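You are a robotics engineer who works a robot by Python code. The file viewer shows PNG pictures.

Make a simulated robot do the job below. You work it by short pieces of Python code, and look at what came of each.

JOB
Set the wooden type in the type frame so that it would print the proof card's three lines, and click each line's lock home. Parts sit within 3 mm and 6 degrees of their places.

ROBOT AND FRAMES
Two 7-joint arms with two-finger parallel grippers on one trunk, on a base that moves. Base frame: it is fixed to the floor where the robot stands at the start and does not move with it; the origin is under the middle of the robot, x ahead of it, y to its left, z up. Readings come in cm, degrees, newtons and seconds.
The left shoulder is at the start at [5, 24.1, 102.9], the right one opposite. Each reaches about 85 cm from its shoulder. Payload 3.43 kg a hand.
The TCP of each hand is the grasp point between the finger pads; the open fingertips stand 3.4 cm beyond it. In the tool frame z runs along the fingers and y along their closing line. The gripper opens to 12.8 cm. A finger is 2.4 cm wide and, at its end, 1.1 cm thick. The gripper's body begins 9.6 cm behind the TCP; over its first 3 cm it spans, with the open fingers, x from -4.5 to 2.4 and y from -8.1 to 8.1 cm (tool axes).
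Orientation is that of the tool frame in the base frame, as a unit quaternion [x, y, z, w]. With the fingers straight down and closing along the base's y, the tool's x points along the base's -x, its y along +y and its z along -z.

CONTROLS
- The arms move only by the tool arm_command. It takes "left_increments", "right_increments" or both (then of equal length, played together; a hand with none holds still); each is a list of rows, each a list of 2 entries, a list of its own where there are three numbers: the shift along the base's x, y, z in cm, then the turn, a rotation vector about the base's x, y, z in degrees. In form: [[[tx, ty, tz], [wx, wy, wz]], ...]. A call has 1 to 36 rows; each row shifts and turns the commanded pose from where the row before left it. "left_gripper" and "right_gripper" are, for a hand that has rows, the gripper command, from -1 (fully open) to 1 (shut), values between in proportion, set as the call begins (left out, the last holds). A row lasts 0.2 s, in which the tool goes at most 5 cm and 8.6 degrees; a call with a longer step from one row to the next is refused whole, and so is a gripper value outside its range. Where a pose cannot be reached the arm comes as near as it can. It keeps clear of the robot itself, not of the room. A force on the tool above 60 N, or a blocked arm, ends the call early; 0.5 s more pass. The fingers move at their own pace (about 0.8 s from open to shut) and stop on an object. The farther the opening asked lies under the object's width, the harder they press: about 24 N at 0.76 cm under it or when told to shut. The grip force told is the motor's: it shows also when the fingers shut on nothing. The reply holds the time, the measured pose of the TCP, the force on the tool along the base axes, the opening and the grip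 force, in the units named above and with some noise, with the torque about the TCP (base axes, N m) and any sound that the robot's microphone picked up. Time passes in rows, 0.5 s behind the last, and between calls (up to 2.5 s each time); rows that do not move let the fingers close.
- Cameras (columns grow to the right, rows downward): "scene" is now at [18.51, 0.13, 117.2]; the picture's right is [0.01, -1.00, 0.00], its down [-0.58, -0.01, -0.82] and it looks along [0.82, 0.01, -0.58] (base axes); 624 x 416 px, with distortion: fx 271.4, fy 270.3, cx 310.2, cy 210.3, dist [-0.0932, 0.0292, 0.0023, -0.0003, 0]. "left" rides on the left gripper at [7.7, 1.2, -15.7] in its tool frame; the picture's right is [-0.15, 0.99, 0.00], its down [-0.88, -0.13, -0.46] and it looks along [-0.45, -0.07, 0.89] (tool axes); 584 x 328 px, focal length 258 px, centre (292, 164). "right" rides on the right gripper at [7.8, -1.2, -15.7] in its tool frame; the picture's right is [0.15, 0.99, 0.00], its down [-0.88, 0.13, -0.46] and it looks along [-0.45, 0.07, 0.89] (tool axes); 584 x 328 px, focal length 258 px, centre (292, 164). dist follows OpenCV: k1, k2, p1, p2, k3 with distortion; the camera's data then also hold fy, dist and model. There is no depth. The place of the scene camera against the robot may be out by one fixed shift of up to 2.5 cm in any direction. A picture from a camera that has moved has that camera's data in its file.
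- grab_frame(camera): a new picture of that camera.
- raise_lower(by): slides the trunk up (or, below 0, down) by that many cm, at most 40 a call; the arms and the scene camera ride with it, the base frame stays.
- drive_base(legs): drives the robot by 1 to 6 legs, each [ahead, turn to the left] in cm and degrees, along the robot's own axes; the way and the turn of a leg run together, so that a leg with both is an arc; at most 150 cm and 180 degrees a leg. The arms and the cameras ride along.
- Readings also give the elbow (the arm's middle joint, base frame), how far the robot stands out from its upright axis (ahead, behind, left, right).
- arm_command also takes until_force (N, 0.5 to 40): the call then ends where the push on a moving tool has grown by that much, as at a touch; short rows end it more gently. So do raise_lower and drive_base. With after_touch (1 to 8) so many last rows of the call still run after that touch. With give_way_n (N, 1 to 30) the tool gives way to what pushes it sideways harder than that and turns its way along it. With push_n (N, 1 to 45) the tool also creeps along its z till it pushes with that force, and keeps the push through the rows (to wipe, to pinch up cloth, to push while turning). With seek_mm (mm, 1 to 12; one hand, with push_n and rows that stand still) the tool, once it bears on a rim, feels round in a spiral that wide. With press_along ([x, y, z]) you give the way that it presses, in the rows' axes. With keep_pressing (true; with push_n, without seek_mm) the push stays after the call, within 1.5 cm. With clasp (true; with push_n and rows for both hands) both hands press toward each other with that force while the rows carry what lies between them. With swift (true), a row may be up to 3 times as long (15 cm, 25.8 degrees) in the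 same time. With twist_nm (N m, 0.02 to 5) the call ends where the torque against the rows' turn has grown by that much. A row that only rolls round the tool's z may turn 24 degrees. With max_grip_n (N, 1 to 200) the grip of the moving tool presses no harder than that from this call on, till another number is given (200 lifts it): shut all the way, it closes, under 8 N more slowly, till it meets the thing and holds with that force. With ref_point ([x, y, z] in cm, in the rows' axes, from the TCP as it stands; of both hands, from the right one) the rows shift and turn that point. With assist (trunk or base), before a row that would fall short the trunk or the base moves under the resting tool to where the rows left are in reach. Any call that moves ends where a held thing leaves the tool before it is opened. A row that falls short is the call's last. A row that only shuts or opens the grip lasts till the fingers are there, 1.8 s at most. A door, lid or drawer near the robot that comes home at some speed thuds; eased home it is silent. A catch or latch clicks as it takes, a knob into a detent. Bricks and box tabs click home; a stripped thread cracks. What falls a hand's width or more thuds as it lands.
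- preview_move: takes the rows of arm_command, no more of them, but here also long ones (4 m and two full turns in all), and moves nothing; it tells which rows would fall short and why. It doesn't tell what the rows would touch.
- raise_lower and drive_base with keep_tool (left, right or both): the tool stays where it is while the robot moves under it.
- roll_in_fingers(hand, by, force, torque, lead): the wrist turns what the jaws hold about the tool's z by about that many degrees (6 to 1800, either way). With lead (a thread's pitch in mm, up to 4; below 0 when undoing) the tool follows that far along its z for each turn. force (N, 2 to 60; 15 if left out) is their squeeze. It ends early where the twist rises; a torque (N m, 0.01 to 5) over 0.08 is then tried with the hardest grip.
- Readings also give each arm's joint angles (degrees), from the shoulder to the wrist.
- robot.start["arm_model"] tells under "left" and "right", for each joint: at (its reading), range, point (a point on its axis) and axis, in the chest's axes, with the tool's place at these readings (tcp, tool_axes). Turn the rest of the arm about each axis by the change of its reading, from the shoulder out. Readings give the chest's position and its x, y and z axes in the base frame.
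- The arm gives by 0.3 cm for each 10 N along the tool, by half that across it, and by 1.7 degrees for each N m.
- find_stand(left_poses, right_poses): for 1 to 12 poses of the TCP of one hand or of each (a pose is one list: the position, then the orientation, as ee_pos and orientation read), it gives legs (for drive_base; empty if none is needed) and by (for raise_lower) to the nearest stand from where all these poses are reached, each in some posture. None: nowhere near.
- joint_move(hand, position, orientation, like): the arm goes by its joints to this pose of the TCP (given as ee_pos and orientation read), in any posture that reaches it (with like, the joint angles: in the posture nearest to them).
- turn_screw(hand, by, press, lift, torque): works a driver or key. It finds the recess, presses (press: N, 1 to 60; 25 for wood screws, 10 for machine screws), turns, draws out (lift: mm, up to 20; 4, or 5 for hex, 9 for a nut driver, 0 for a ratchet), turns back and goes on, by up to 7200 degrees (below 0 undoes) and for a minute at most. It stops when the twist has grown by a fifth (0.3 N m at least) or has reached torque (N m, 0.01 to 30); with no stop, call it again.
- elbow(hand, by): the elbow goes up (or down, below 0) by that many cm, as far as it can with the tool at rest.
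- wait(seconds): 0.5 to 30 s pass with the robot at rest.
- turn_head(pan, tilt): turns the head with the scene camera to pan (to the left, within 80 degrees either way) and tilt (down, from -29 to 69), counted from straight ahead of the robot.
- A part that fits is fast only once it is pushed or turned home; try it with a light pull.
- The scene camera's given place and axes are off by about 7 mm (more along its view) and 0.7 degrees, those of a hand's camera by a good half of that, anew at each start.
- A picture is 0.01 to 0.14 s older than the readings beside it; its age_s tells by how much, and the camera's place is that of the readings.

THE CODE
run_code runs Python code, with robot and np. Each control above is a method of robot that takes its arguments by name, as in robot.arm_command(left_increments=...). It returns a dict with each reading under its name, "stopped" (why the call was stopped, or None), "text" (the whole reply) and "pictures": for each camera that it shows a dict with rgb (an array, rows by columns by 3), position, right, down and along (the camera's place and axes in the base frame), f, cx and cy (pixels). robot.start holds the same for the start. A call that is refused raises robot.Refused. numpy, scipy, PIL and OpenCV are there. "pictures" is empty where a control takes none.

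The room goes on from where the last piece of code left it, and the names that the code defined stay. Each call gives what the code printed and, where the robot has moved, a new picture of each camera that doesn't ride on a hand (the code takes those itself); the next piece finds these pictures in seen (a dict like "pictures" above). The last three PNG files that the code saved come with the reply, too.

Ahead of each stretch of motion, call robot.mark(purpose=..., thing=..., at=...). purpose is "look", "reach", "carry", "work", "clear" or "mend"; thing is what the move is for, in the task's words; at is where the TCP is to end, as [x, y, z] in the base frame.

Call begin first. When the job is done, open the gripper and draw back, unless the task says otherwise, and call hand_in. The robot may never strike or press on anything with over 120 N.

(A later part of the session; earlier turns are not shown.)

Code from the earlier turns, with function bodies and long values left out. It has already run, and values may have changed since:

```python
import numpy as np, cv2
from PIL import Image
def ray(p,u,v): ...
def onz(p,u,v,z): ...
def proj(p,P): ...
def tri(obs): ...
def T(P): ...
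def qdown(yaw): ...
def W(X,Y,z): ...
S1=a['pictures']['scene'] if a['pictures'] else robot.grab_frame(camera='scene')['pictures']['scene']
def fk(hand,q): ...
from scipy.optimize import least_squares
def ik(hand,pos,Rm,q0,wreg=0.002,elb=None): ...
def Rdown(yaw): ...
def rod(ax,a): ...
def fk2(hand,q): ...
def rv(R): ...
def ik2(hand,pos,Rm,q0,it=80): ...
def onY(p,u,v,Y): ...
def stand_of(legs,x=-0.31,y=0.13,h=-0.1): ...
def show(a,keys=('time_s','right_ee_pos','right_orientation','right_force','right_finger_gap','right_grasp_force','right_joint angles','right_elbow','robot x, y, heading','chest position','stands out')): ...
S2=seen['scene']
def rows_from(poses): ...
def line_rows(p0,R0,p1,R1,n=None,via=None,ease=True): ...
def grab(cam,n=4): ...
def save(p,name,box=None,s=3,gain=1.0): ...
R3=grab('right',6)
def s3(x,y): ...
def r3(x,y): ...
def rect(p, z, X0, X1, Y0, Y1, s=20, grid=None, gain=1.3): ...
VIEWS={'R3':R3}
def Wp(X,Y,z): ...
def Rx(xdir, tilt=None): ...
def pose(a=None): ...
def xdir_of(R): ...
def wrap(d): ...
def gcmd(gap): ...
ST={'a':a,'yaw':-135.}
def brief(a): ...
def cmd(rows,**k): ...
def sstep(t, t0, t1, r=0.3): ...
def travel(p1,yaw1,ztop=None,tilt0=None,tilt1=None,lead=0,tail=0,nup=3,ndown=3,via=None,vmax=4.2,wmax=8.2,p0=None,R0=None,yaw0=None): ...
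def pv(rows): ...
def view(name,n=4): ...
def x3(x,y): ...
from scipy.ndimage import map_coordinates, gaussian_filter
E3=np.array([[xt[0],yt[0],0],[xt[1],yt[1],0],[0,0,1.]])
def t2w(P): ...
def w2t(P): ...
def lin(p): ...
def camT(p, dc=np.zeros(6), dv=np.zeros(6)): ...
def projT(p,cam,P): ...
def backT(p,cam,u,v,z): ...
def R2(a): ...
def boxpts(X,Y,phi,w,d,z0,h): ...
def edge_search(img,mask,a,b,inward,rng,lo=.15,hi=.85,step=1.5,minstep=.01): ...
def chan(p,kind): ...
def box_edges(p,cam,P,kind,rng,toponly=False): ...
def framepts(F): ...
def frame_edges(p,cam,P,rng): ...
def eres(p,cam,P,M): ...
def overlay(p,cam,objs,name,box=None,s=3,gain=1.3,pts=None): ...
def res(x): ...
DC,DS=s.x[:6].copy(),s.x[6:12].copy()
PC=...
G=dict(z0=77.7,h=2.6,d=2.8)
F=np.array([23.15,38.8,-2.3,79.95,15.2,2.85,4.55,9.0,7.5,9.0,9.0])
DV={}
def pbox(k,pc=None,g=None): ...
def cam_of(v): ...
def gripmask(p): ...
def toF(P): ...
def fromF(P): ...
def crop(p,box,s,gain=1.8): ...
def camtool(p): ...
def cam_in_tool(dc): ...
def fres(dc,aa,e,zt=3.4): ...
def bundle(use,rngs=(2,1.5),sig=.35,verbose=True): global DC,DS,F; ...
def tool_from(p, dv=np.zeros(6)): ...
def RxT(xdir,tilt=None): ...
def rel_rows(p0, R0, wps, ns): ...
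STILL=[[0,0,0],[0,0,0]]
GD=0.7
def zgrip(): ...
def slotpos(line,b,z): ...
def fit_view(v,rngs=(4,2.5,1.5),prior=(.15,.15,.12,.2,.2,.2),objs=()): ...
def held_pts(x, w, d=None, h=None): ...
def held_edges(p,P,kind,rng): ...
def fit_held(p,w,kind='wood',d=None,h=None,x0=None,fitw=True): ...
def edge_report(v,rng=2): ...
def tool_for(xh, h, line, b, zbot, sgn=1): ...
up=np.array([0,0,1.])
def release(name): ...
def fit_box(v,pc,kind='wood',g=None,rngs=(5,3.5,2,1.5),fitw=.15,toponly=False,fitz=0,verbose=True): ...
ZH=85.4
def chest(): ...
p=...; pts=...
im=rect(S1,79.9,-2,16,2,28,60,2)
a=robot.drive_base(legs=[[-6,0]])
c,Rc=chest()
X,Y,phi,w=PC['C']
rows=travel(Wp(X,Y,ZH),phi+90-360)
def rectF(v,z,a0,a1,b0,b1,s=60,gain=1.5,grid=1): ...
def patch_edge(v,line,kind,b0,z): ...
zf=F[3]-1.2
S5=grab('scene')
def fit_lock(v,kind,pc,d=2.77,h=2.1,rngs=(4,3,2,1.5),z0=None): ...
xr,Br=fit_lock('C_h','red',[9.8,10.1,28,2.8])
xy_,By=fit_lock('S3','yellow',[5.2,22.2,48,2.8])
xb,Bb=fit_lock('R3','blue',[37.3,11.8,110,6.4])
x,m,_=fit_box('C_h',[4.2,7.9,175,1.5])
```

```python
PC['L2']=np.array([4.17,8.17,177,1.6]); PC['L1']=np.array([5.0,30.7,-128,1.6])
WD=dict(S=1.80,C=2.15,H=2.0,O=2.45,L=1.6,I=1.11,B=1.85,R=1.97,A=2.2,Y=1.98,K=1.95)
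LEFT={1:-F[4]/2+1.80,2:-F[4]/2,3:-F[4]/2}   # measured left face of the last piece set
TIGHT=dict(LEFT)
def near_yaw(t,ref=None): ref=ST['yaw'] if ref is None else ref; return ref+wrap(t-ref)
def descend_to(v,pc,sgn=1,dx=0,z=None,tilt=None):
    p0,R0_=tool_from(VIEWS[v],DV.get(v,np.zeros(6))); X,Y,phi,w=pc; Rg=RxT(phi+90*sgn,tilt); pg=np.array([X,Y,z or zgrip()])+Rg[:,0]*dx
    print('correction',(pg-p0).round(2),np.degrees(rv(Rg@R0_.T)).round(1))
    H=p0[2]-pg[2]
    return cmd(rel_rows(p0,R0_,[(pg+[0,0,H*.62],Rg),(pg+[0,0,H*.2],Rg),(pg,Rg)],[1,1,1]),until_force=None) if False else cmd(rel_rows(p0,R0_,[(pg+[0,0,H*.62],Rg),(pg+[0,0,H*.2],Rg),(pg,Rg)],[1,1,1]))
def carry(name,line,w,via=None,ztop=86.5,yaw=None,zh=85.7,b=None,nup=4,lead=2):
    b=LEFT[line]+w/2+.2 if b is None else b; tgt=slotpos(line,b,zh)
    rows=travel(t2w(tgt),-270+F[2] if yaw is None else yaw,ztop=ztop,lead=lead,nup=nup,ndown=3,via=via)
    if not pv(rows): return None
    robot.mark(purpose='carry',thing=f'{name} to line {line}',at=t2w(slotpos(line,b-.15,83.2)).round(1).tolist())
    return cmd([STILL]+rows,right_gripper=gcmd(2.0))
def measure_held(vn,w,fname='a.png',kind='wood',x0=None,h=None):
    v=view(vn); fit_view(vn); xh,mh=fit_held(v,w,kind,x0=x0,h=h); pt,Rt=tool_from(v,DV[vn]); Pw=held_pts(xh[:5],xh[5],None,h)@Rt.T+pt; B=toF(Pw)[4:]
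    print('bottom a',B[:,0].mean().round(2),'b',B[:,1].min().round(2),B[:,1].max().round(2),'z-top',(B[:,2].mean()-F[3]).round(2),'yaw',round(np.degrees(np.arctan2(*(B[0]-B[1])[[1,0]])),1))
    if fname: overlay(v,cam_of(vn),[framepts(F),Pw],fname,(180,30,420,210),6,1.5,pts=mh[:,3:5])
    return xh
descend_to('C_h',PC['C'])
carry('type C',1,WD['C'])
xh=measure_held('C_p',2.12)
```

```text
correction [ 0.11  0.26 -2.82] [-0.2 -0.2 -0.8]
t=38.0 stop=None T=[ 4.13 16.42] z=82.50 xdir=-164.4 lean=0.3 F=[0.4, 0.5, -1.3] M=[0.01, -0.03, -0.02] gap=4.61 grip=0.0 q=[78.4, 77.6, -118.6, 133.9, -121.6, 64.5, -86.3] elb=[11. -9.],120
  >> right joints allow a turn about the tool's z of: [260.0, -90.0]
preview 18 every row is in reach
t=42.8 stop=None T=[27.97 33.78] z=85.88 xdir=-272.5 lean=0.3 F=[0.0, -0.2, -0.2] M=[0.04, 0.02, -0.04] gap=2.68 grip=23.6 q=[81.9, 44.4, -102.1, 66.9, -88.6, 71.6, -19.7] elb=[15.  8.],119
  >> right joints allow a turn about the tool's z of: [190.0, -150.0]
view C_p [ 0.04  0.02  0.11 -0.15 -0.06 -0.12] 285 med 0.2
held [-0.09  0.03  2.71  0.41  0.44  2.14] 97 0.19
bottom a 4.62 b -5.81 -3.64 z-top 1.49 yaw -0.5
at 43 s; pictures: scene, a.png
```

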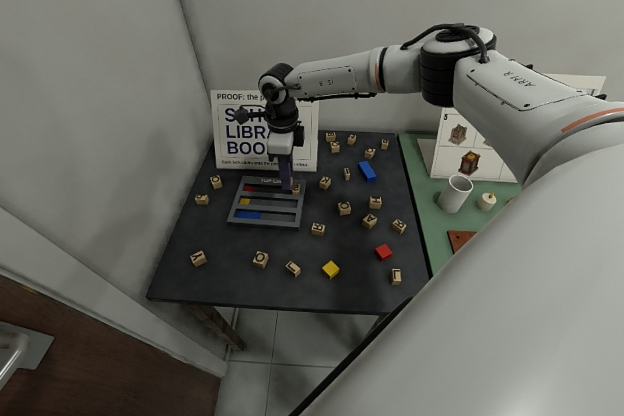

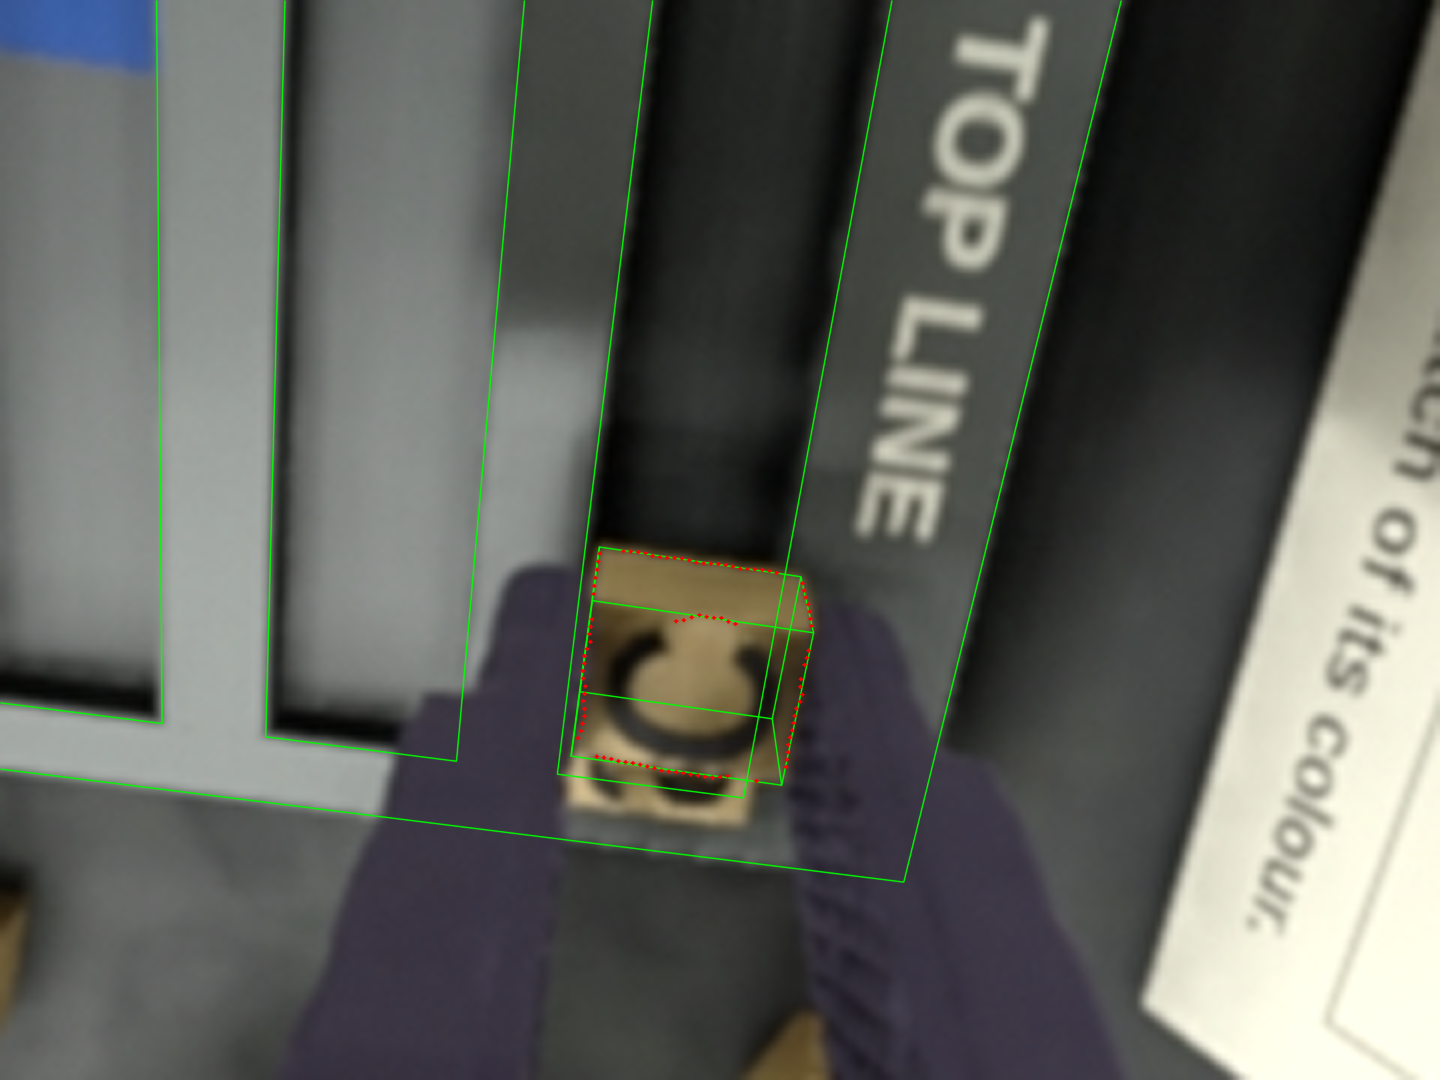

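```python
def insert(vn,xh,line,w,bfinal,gap=.2,h=None,depth=1.14,uf=6,da=0):
    # bfinal: wanted b of the piece's right face
    h=h or G['h']; pt,Rt=tool_from(VIEWS[vn],DV[vn]); off=R2(F[2])@[da,0,0]
    p1,Rr=tool_for(xh,h,line,max(LEFT[line]+gap,bfinal)+w/2,F[3]); p2,_=tool_for(xh,h,line,bfinal+w/2,F[3]); p1=p1+off;p2=p2+off
    H=pt[2]-p1[2]
    rows=rel_rows(pt,Rt,[(p1+up*(H-.35),Rr),(p1+up*.25,Rr),(p1-up*.3,Rr),(p2-up*depth,Rr)],[1,2,2,3])
    return cmd(rows,until_force=uf)
def check(vn,xh,fname='a.png',h=None):
    v=view(vn,3); fit_view(vn,rngs=(3,1.5)); pt,Rt=tool_from(v,DV[vn]); Pw=held_pts(xh[:5],xh[5],None,h)@Rt.T+pt; B=toF(Pw)[4:]
    print('bottom a',B[:,0].mean().round(2),'b',B[2:,1].mean().round(2),B[:2,1].mean().round(2),'z-top',(B[:,2].mean()-F[3]).round(2),'yaw',round(np.degrees(np.arctan2(*(B[0]-B[1])[[1,0]])),1))
    if fname: overlay(v,cam_of(vn),[framepts(F),Pw],fname,(180,30,420,210),6,1.5)
    return B
insert('C_p',xh,1,2.15,LEFT[1]+.03)
B=check('C_d',xh)
```

```text
t=44.6 stop=stopped in row 7 (right hand): the force on the tool changed by as much as was asked; the commanded pose now lies on the row's line, as far along as the tool got T=[27.91 33.8 ] z=84.08 xdir=-272.0 lean=0.2 F=[-1.9, 1.3, -1.2] M=[0.05, 0.08, 0.0] gap=2.68 grip=24.0 q=[79.9, 43.5, -102.0, 65.2, -88.7, 70.0, -20.9] elb=[15.  9.],118
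  >> right joints allow a turn about the tool's z of: [190.0, -150.0]
  >> stopped in row 7 (right hand): the force on the tool changed by as much as was asked; the commanded pose now lies on the row's line, as far along as the tool got
view C_d [-0.01  0.08 -0.01 -0.17 -0.16 -0.18] 299 med 0.22
bottom a 4.52 b -5.83 -3.69 z-top -0.22 yaw 0.0
at 45 s; pictures: scene, a.png
```

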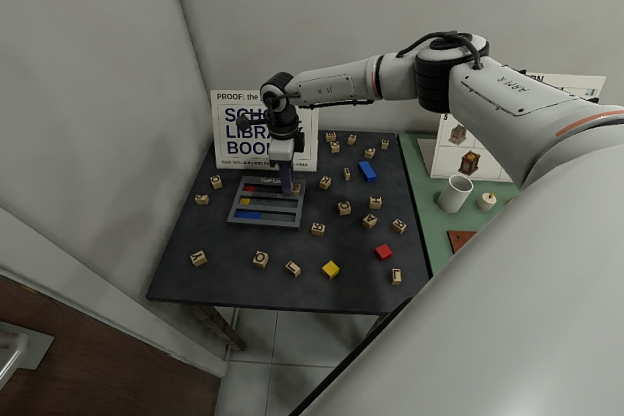

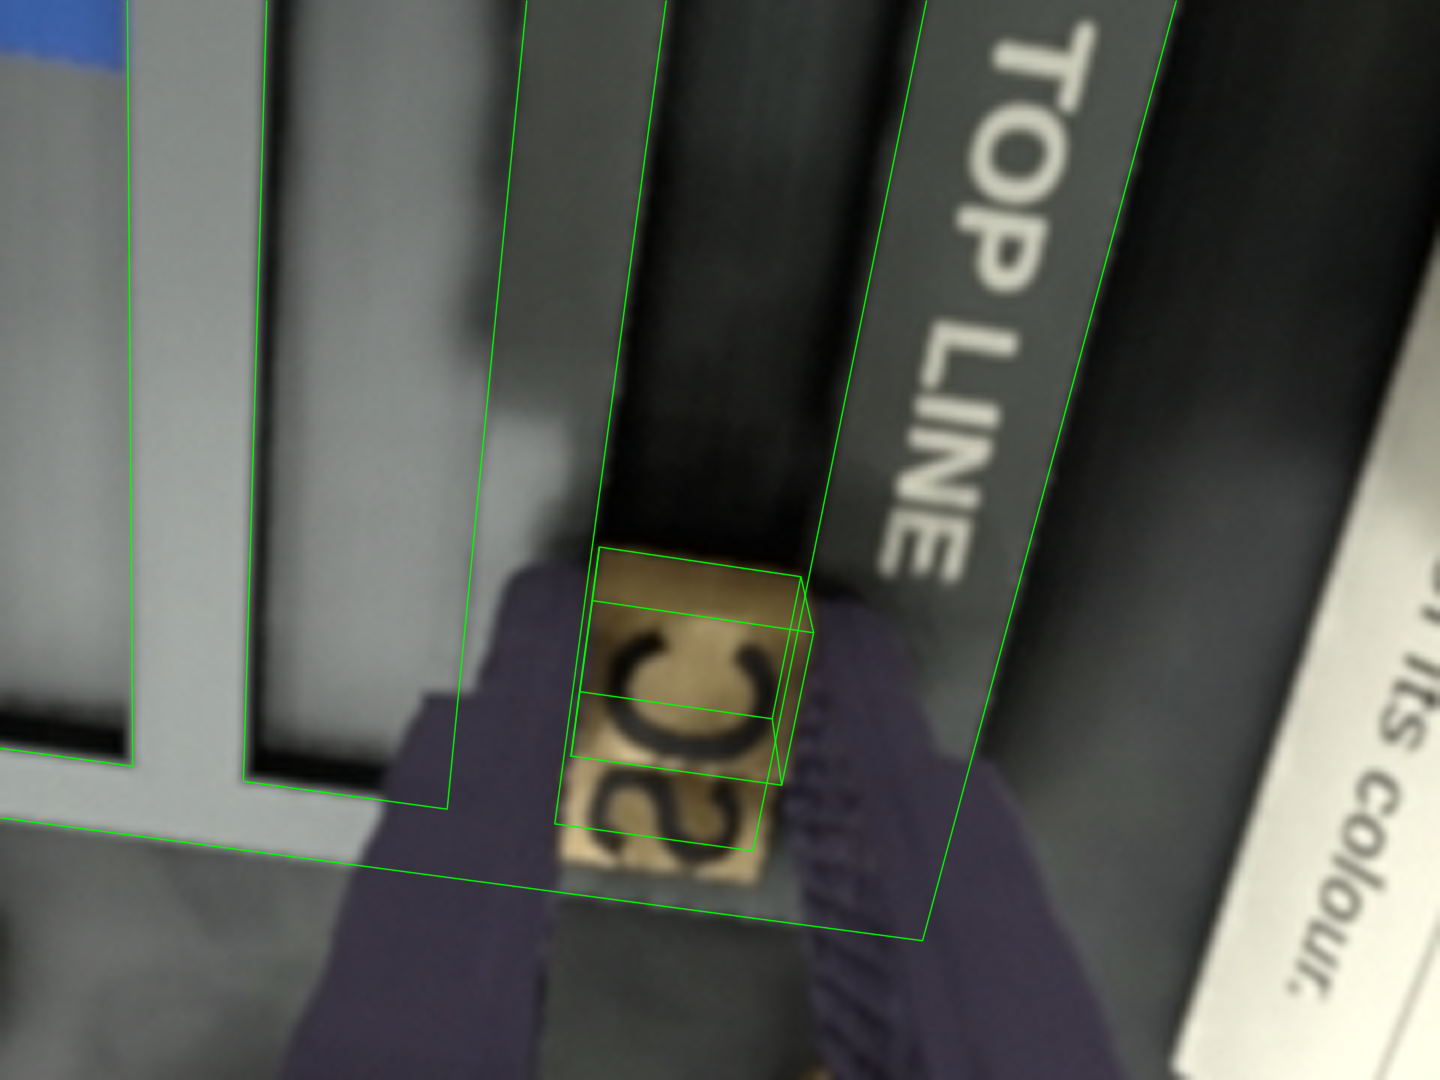

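```python
def finish(vn,xh,line,w,bfinal,h=None,depth=1.14,uf=8,da=0,n=3):
    h=h or G['h']; pt,Rt=tool_from(VIEWS[vn],DV[vn]); p2,Rr=tool_for(xh,h,line,bfinal+w/2,F[3]); p2=p2+R2(F[2])@[da,0,0]
    return cmd(rel_rows(pt,Rt,[(p2-up*depth,Rr)],[n]),until_force=uf)
finish('C_d',xh,1,2.15,LEFT[1]+.05,da=-.05)
B=check('C_e',xh)
```

```text
t=45.8 stop=None T=[27.86 33.66] z=83.42 xdir=-272.3 lean=0.2 F=[0.6, 2.2, 1.3] M=[0.05, 0.02, -0.08] gap=2.68 grip=23.5 q=[79.0, 43.5, -102.1, 64.9, -88.9, 68.7, -20.6] elb=[15.  9.],118
  >> right joints allow a turn about the tool's z of: [190.0, -150.0]
view C_e [ 0.08 -0.05  0.03 -0.09 -0.04 -0.05] 313 med 0.22
bottom a 4.52 b -5.87 -3.73 z-top -1.04 yaw -0.4
at 46 s; pictures: scene, a.png
```

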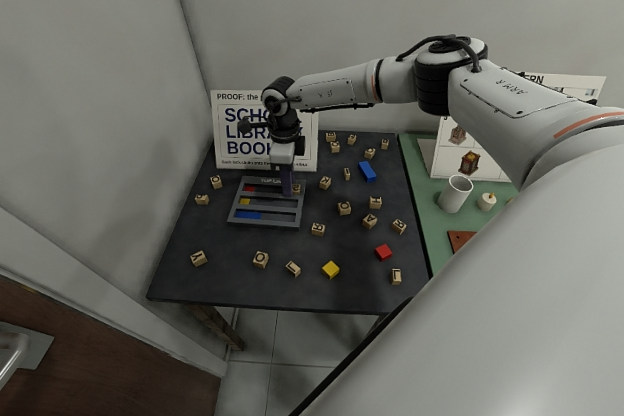

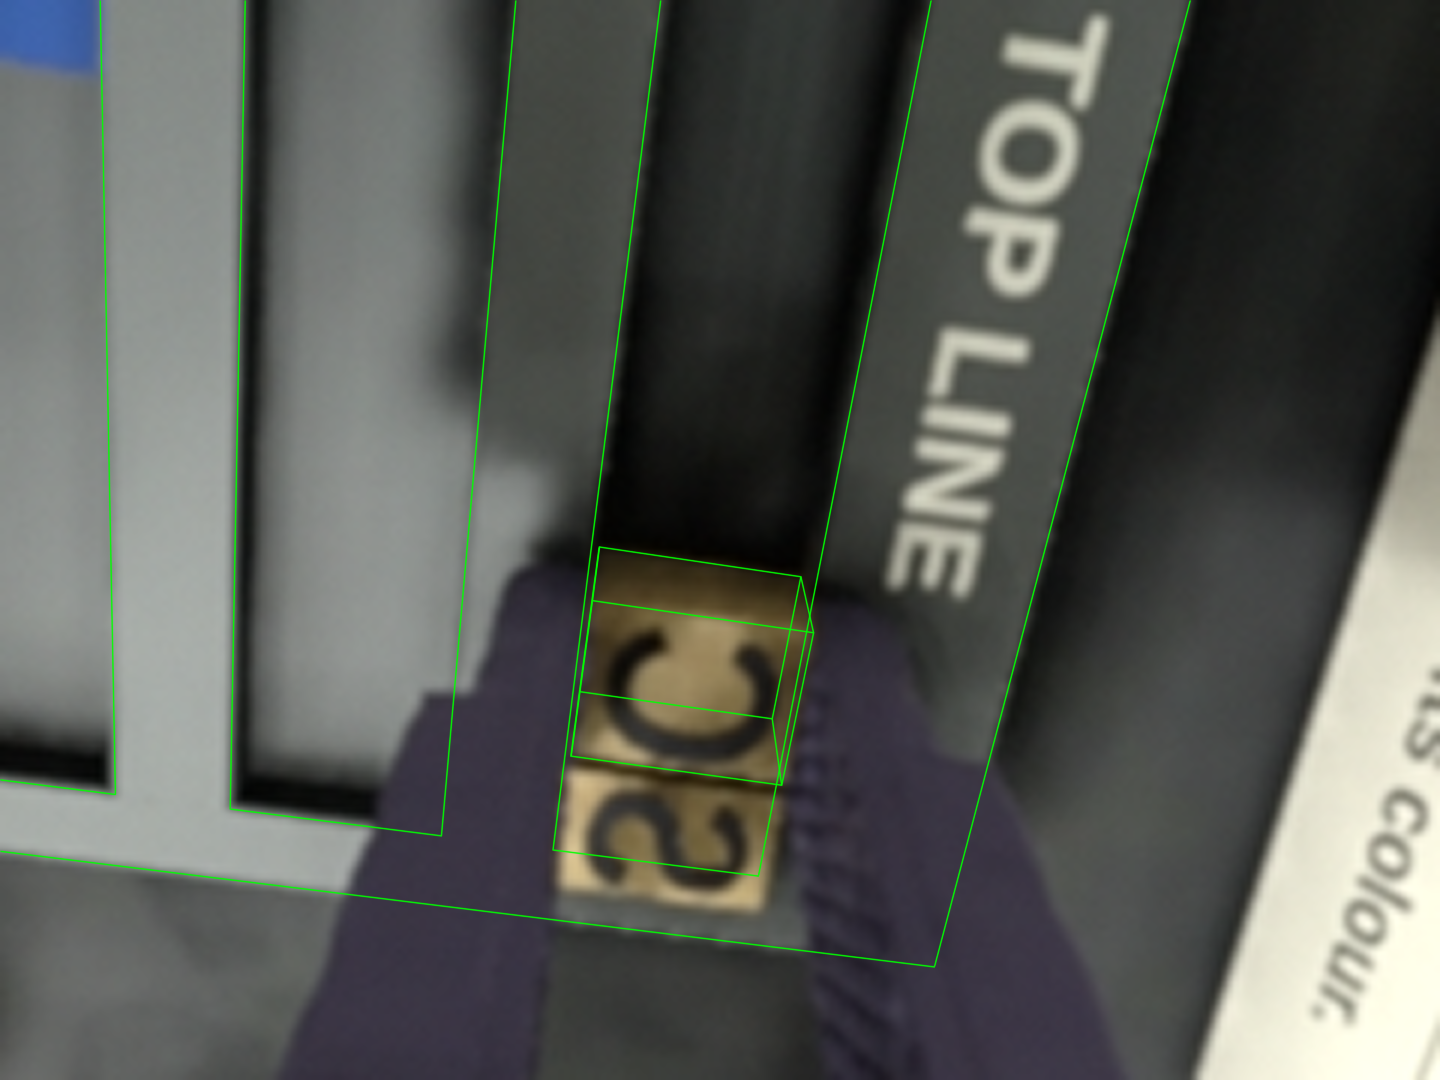

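```python
def fvec(a,b,z): return (E3@R2(F[2])@np.array([a,b,z],float)).tolist()
cmd([[fvec(0,-.1,-.03),[0,0,0]],[fvec(0,-.1,-.03),[0,0,0]]],until_force=6)
B=check('C_f',xh,None)
release('type C')
def left_face(vn,line,bguess,fname='a.png'):
    # near top edge of the last piece, from the picture after letting go
    p=VIEWS[vn];cam=cam_of(vn); z=F[3]-1.2+G['h']; bs=np.arange(bguess-.5,bguess+.5,.01); img=chan(p,'wood'); out=[]
    for da in(-1.0,-.8,-.4,0,.4,.8,1.0):
        uv=projT(p,cam,np.array([slotpos(line,b,z)+R2(F[2])@[da,0,0] for b in bs])); pr=map_coordinates(img,[uv[:,1],uv[:,0]],order=3,prefilter=False)
        out.append(bs[np.argmin(np.gradient(pr))])
    print('left face',np.round(out,2))
    if fname: Image.fromarray(rectF(vn,z,(2-line)*F[6]-3,(2-line)*F[6]+3,-9,max(bguess+2,-2),90,1.3)).save(fname)
    return float(np.median(out))
v=view('C_r'); fit_view('C_r'); lf=left_face('C_r',1,B[:2,1].mean())
print('S',left_face('r1',1,-6.07,None))
```

```text
t=46.4 stop=None T=[27.84 33.64] z=83.43 xdir=-272.3 lean=0.4 F=[1.1, 4.4, 1.5] M=[0.16, -0.03, -0.01] gap=2.68 grip=23.9 q=[79.0, 43.8, -102.0, 65.3, -89.0, 68.4, -20.7] elb=[15.  9.],118
  >> right joints allow a turn about the tool's z of: [190.0, -150.0]
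view C_f [ 0.04 -0.09 -0.04 -0.1  -0.12 -0.1 ] 315 med 0.23
bottom a 4.52 b -5.88 -3.73 z-top -1.04 yaw -0.4
t=48.4 stop=None T=[27.82 33.48] z=85.76 xdir=-272.4 lean=0.1 F=[0.8, 0.4, 0.3] M=[0.05, -0.01, 0.0] gap=3.51 grip=0.1 q=[81.6, 45.5, -101.6, 68.3, -89.1, 71.5, -19.4] elb=[15.  8.],119
  >> right joints allow a turn about the tool's z of: [190.0, -150.0]
view C_r [ 0.17 -0.08  0.13 -0.13 -0.05 -0.09] 279 med 0.2
left face [-3.76 -3.75 -3.76 -3.78 -3.77 -3.75 -3.75]
left face [-6.11 -6.09 -6.57 -6.08 -6.09 -6.1  -6.09]
S -6.0900000000000105
at 48 s; pictures: scene, a.png
```

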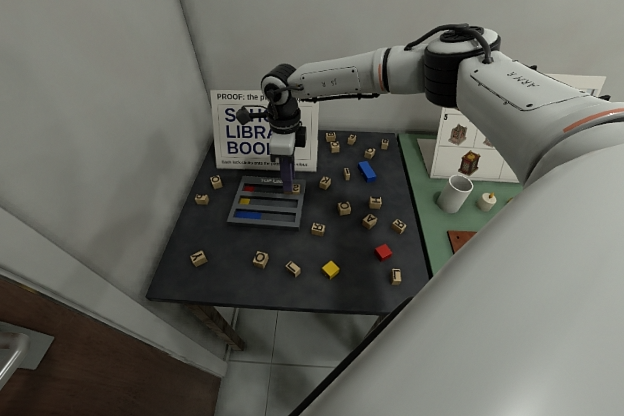

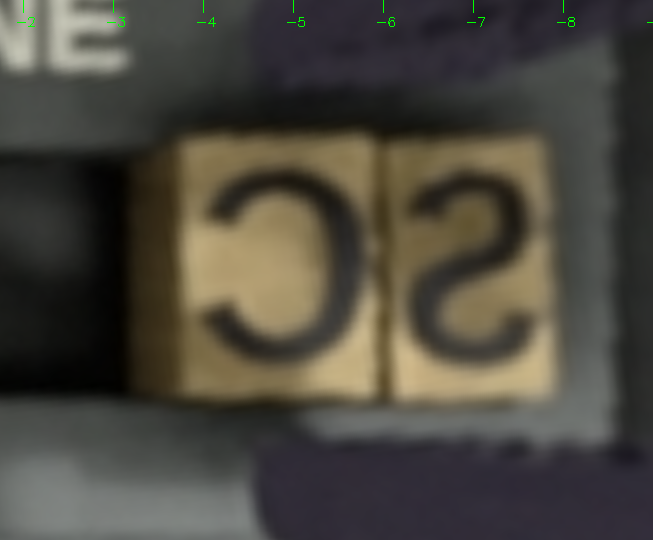

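```python
LEFT[1]=lf
def hover(key,name,sgn=1,ref=-272,zh=ZH,via=None,fname='a.png',gap=4.6,w=None,ztop=None):
    X,Y,phi,w0=PC[key]; yaw=near_yaw(phi+90*sgn,ref)
    rows=travel(Wp(X,Y,zh),yaw,via=via,ztop=ztop)
    if not pv(rows): return None
    robot.mark(purpose='reach',thing=name,at=Wp(X,Y,zgrip()).round(1).tolist())
    cmd(rows,right_gripper=gcmd(gap)); vn=key+'_h'; v=view(vn)
    x,m,med=fit_box(vn,[X,Y,phi,w or w0],fitw=.08)
    if fname: overlay(v,cam_of(vn),[pbox(key,x[:4])],fname,(140,20,444,210),5,pts=m[:,3:5] if len(m) else None)
    return x[:4]
x=hover('H','type H',ref=-250)
```

```text
preview 14 every row is in reach
t=51.6 stop=None T=[25.38 10.77] z=85.38 xdir=-183.4 lean=0.3 F=[0.7, 0.3, 0.7] M=[0.01, -0.01, 0.01] gap=4.62 grip=0.1 q=[78.3, 84.3, -102.6, 98.0, -94.9, 66.1, -116.8] elb=[ 10. -12.],121
  >> right joints allow a turn about the tool's z of: [290.0, -50.0]
fit [25.62 10.74 88.    1.73  0.  ] 50 edges 6 med 0.23
at 52 s; pictures: scene, a.png
```

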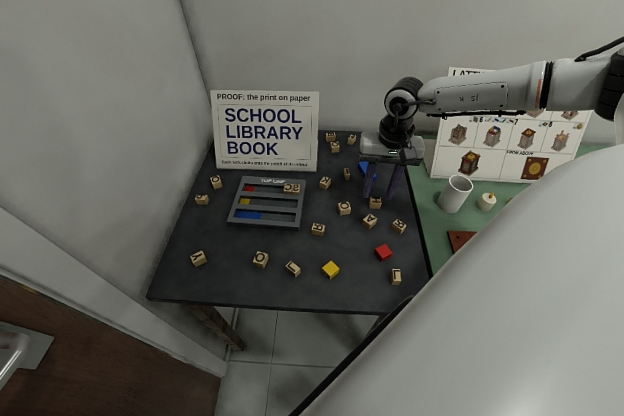

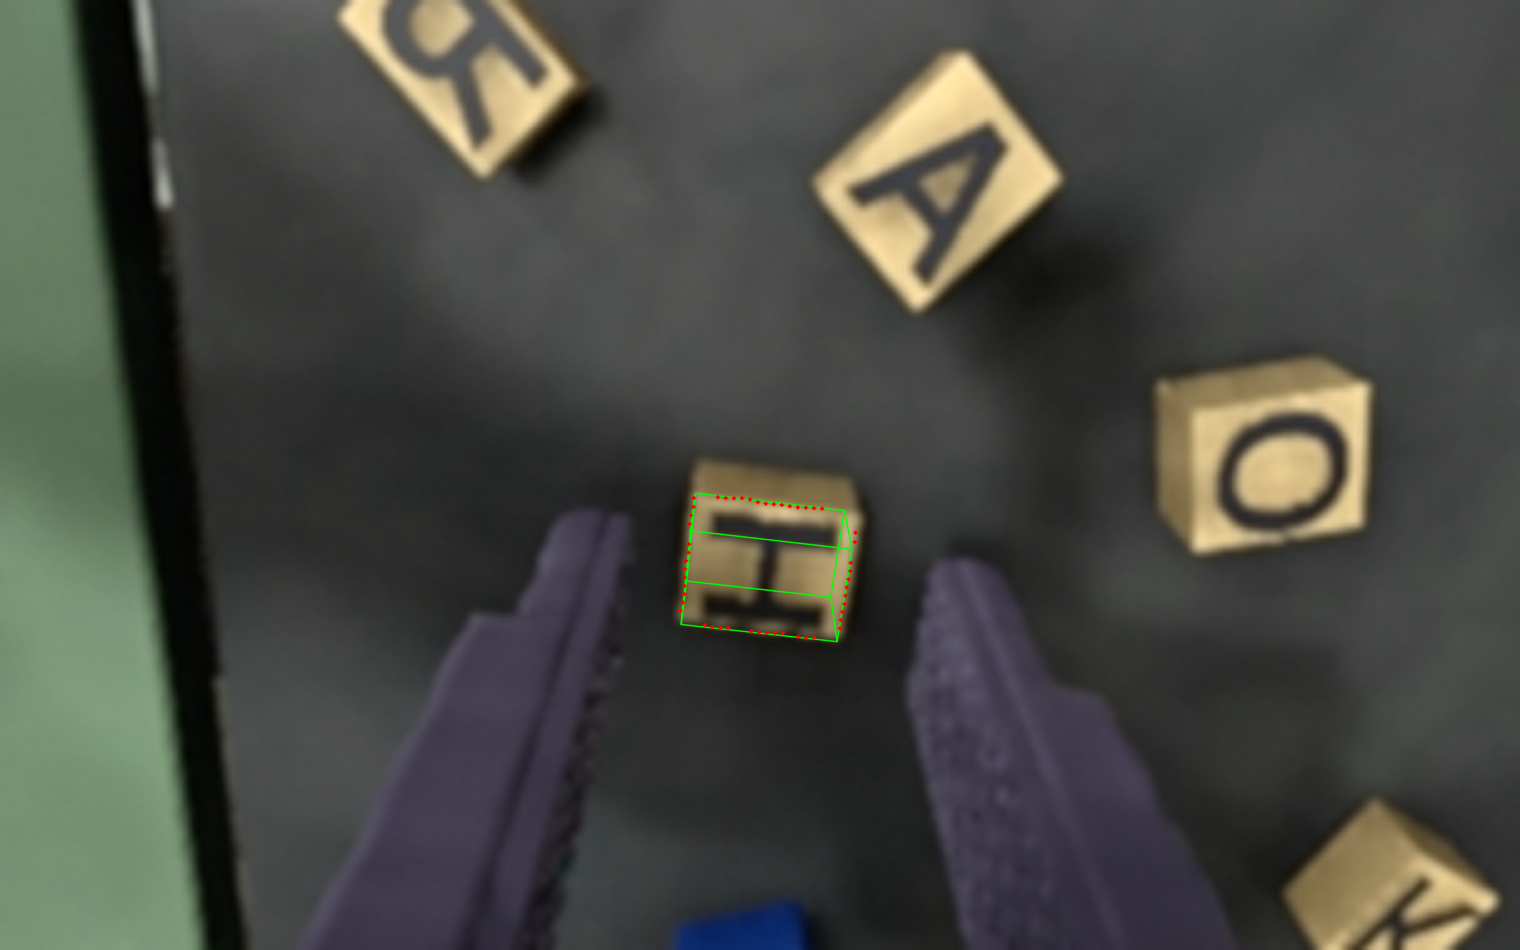

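```python
ANG=np.radians(np.arange(0,360,7.5)); DIRS=np.stack([np.cos(ANG),np.sin(ANG)],1)
def colmask(p,kind,s=3):
    g=cv2.resize(gaussian_filter(np.asarray(p['rgb'],np.float32),(.4,.4,0)),None,fx=s,fy=s,interpolation=cv2.INTER_CUBIC); R_,G_,B_=g[...,0],g[...,1],g[...,2]
    if kind=='wood': return (R_-B_>14)&(R_>1.3*B_)&(G_>.68*R_)&(G_<.97*R_)
    if kind=='red': return (R_-G_>14)&(R_>1.7*G_)
    if kind=='yellow': return (R_-B_>16)&(R_>1.6*B_)&(G_>.6*R_)
    if kind=='blue': return (B_-R_>14)&(B_>1.6*R_)
def hull_fit(vn,pc,kind='wood',g=None,sw=.25):
    g=g or G; p=VIEWS[vn];cam=cam_of(vn); mk=colmask(p,kind).astype(np.uint8); n,lab=cv2.connectedComponents(mk)
    B=lambda x:boxpts(x[0],x[1],x[2],x[3],g['d'],g['z0'],g['h'])
    poly=cv2.convexHull((projT(p,cam,B(pc))*3+1).astype(np.int32)); pm=np.zeros_like(mk); cv2.fillConvexPoly(pm,poly,1)
    ids=[i for i in np.unique(lab[(pm>0)&(mk>0)]) if ((lab==i)&(pm>0)).sum()>.4*(lab==i).sum()]
    yy,xx=np.nonzero(np.isin(lab,ids)); pts=(np.stack([xx,yy],1)-1)/3; sup=(pts@DIRS.T).max(0); x0=np.r_[pc,.4]
    def res(x):
        r=((projT(p,cam,B(x))@DIRS.T).max(0)+x[4]-sup)/.4; return np.r_[r*np.sqrt(np.log1p(r*r+1e-9)/(r*r+1e-9)),(x-x0)/[2,2,20,sw,.3]]
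    s=least_squares(res,x0); r=(projT(p,cam,B(s.x))@DIRS.T).max(0)+s.x[4]-sup
    print('hull',s.x.round(2),'rms',np.sqrt(np.mean(r**2)).round(2)); return s.x[:4]
def locate(vn,pc,kind='wood',g=None,fname='a.png'):
    x=hull_fit(vn,pc,kind,g); x2,m,med=fit_box(vn,x,kind,g=g,rngs=(1.3,1.0),fitw=.08); g=g or G
    if fname: overlay(VIEWS[vn],cam_of(vn),[boxpts(*x2[:4],g['d'],g['z0'],g['h'])],fname,(140,20,444,210),4,pts=m[:,3:5] if len(m) else None)
    return x2[:4]
PC['A']=np.array([19.2,12.3,139,2.2])
for k in('A','O2','R2'): 
    if k!='R2': print(k); PC[k]=locate('H_h',PC[k],fname=None)
print('L2'); PC['L2']=locate('C_h',PC['L2'],fname=None); print('L1'); locate('C_h',PC['L1'],fname=None); print('C'); locate('C_h',PC['C'],fname=None);print('S'); locate('v2',PC['S'],fname=None)
x=locate('H_h',[25.3,10.72,87,2.0],fname=None)
overlay(VIEWS['H_h'],cam_of('H_h'),[pbox('H',x),pbox('A'),pbox('O2')],'a.png',(140,0,484,210),5);
```

```text
A
hull [ 19.    12.81 137.76   2.28   0.97] rms 0.33
fit [ 18.99  12.8  137.82   2.28   0.  ] 47 edges 3 med 0.14
O2
hull [ 22.85  19.08 -75.49   2.41   0.83] rms 0.24
fit [ 22.85  19.07 -75.89   2.4   -0.  ] 69 edges 6 med 0.13
L2
hull [  4.18   8.18 178.96   1.61   0.6 ] rms 0.33
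fit [  4.17   8.2  176.88   1.62   0.  ] 47 edges 6 med 0.11
L1
hull [   4.98   30.65 -129.16    1.67    0.69] rms 0.32
fit [   4.96   30.67 -127.18    1.65    0.  ] 48 edges 6 med 0.17
C
hull [  4.    16.34 105.2    2.03   0.93] rms 0.35
fit [  3.99  16.3  105.6    2.11   0.  ] 44 edges 4 med 0.1
S
hull [  4.55  44.36 -47.83   1.73   0.87] rms 0.43
fit [  4.52  44.35 -48.18   1.76   0.  ] 42 edges 4 med 0.11
hull [25.3  10.77 87.46  2.16  0.92] rms 0.31
fit [25.32 10.75 87.94  2.27  0.  ] 59 edges 6 med 0.16
at 52 s; pictures: a.png
```

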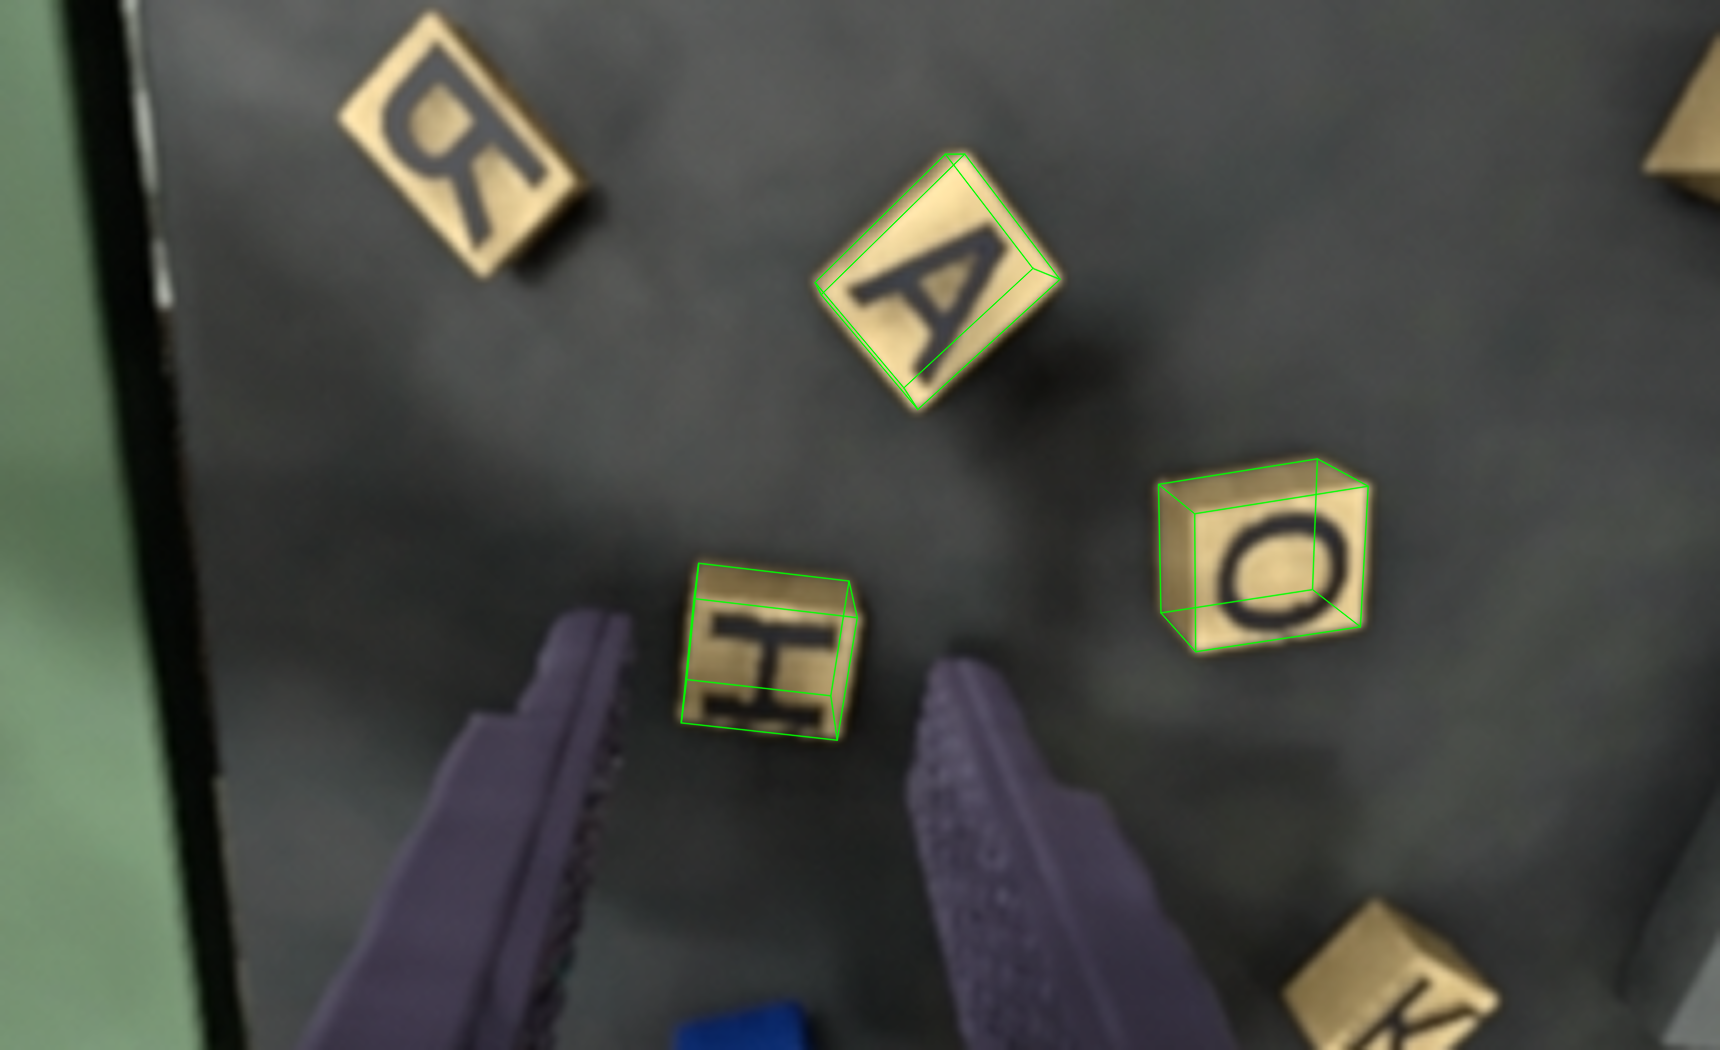

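```python
PC['H']=x; WD.update(H=2.28,L=1.64,A=2.29,O=2.43,C=2.14)
p=VIEWS['C_r'];cam=cam_of('C_r'); bs=np.arange(-6.6,-5.4,.05)
for da in(-1.15,1.15):
    uv=projT(p,cam,np.array([slotpos(1,b,F[3]+.9)+R2(F[2])@[da,0,0] for b in bs])); pr=map_coordinates(lin(p)[...,0],[uv[:,1],uv[:,0]],order=3); base=np.linspace(pr[:3].mean(),pr[-3:].mean(),len(pr)); print('seam deficit cm',((1-pr/base).sum()*.05).round(3),(pr/base).min().round(2))
def off_for(w): return max(0.,1.2+.3-w/2)
def carry(name,line,w,via=None,ztop=86.5,yaw=None,zh=85.7,b=None,nup=4,lead=2,dx=0):
    b=LEFT[line]+w/2+.2 if b is None else b; tgt=slotpos(line,b+dx,zh)-R2(F[2])@[.1,0,0]
    rows=travel(t2w(tgt),-270+F[2] if yaw is None else yaw,ztop=ztop,lead=lead,nup=nup,ndown=3,via=via)
    if not pv(rows): return None
    robot.mark(purpose='carry',thing=f'{name} to line {line}',at=t2w(slotpos(line,b+dx-.15,83.3)).round(1).tolist())
    return cmd([STILL]+rows,right_gripper=gcmd(2.0))
dx=off_for(2.28)
descend_to('H_h',PC['H'],dx=dx)
carry('type H',1,2.28,dx=dx)
xh=measure_held('H_p',2.27,x0=[-dx,0.03,2.7,0,0])
```

```text
seam deficit cm 0.141 0.25
seam deficit cm 0.135 0.51
correction [-0.12 -0.03 -2.86] [-0.2  0.3  1.4]
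t=52.6 stop=None T=[25.26 10.61] z=82.49 xdir=-182.0 lean=0.6 F=[0.0, -0.2, 0.8] M=[-0.01, 0.03, 0.02] gap=4.62 grip=0.1 q=[75.0, 81.6, -104.0, 94.8, -95.0, 62.0, -118.4] elb=[ 10. -11.],121
  >> right joints allow a turn about the tool's z of: [290.0, -50.0]
preview 16 every row is in reach
t=56.7 stop=None T=[28.02 36.65] z=85.88 xdir=-272.0 lean=0.4 F=[-0.2, 0.4, -0.1] M=[-0.01, -0.02, -0.01] gap=2.67 grip=23.2 q=[80.8, 39.3, -100.1, 61.4, -89.0, 72.5, -20.5] elb=[15. 11.],118
  >> right joints allow a turn about the tool's z of: [190.0, -150.0]
view H_p [ 0.02 -0.06 -0.04 -0.08 -0.23 -0.14] 257 med 0.21
held [-0.43  0.06  2.71 -0.42  1.38  2.29] 76 0.22
bottom a 4.51 b -3.32 -0.98 z-top 1.42 yaw 0.9
at 57 s; pictures: scene, a.png
```

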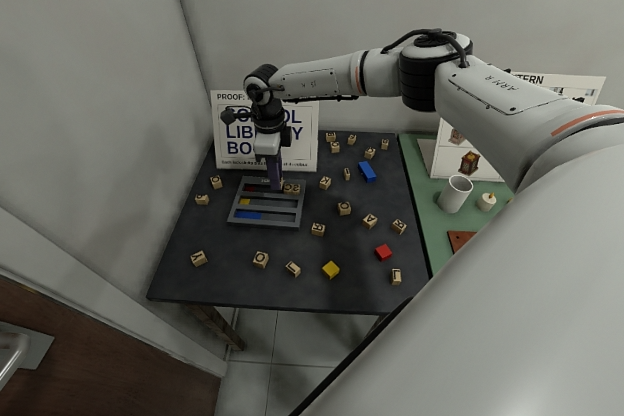

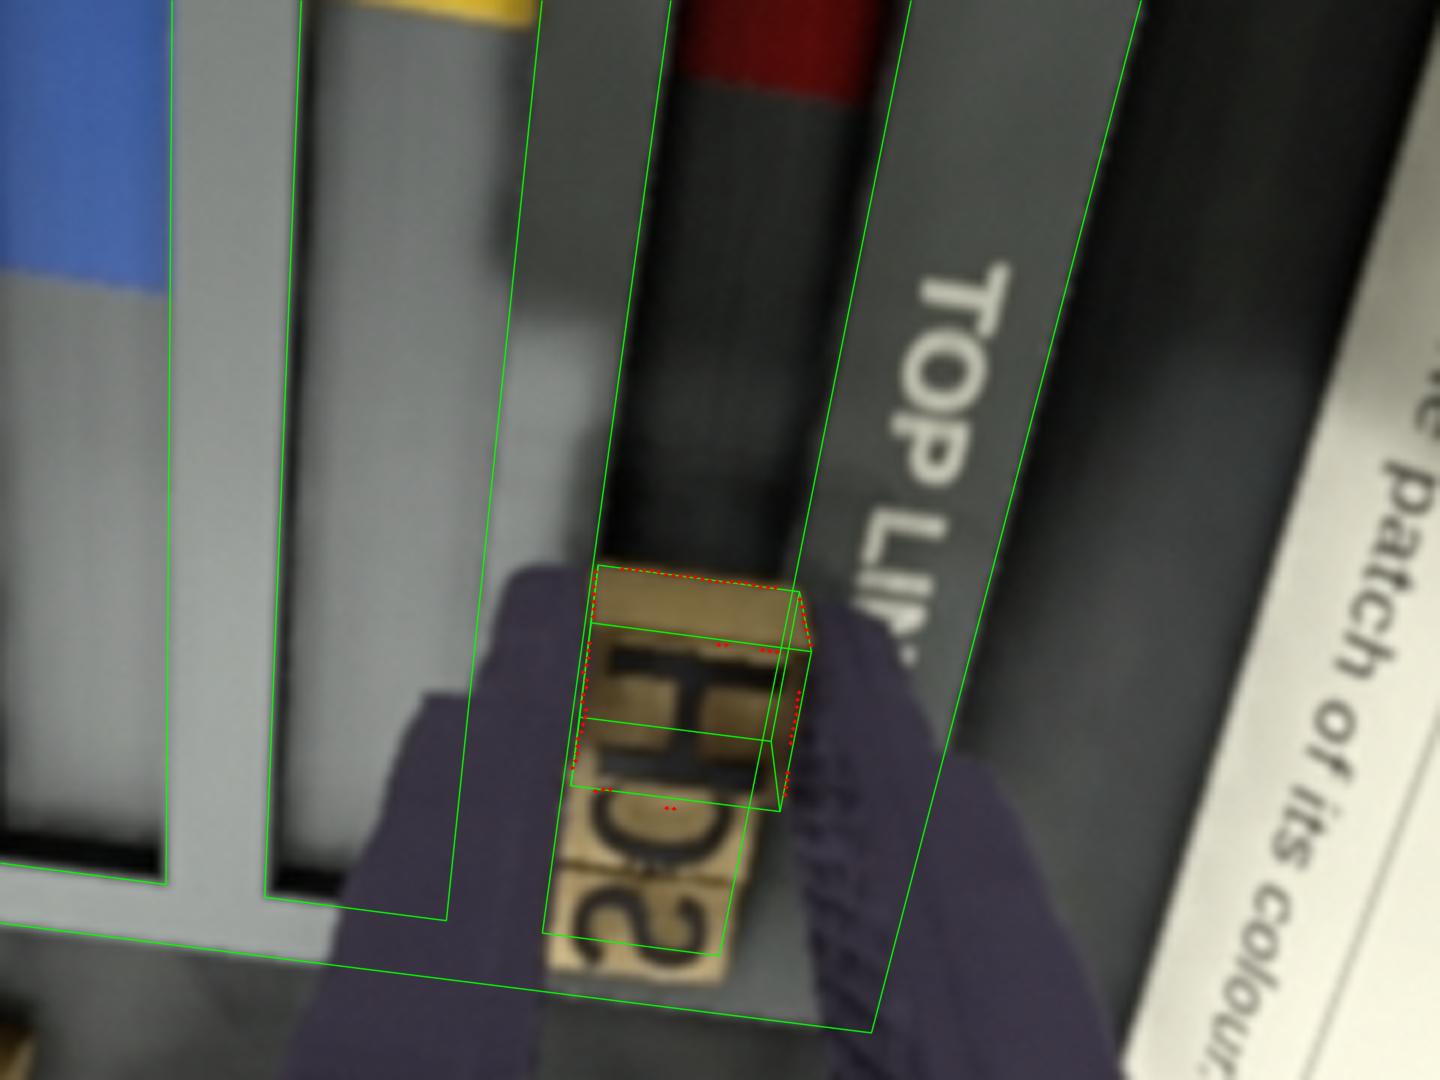

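```python
def fit_held(p,w,kind='wood',d=None,h=None,x0=None,fitw=False):
    x0=np.r_[np.array([0,0.035,3.4-GD,0.1,0]) if x0 is None else np.array(x0,float),w]; x=x0.copy(); cam=cam_in_tool(DC)
    for rng in(3,2,1.5):
        m=held_edges(p,held_pts(x[:5],x[5],d,h),kind,rng)
        if not fitw: m=m[m[:,0]!=2]
        def res(x):
            r=eres(p,cam,held_pts(x[:5],x[5],d,h),m)/.3
            return np.r_[r*np.sqrt(np.log1p(r*r+1e-9)/(r*r+1e-9))*.5,(x-x0)/[.3,.01,.04,.2,.4,.1 if fitw else .005]]
        x=least_squares(res,x).x
    print('held',x.round(2),len(m),np.median(np.abs(eres(p,cam,held_pts(x[:5],x[5],d,h),m))).round(2)); return x,m
xh,_=fit_held(VIEWS['H_p'],2.27,x0=[-.43,.035,2.71,.1,0])
TIGHT[1]=-F[4]/2+1.79+2.14
insert('H_p',xh,1,2.28,TIGHT[1]-.02,gap=.22,uf=10,da=-.06)
B=check('H_d',xh)
```

```text
held [-0.38  0.04  2.72  0.08  0.06  2.27] 70 0.26
t=58.7 stop=None T=[27.96 35.93] z=83.41 xdir=-272.4 lean=0.1 F=[3.1, 0.0, 1.2] M=[0.0, -0.05, -0.07] gap=2.67 grip=23.5 q=[78.1, 39.3, -100.2, 60.1, -89.2, 69.9, -21.1] elb=[15. 10.],117
  >> right joints allow a turn about the tool's z of: [190.0, -150.0]
view H_d [ 0.04  0.    0.01 -0.12 -0.11 -0.17] 289 med 0.22
bottom a 4.47 b -4.02 -1.75 z-top -1.03 yaw -0.2
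at 59 s; pictures: scene, a.png
```

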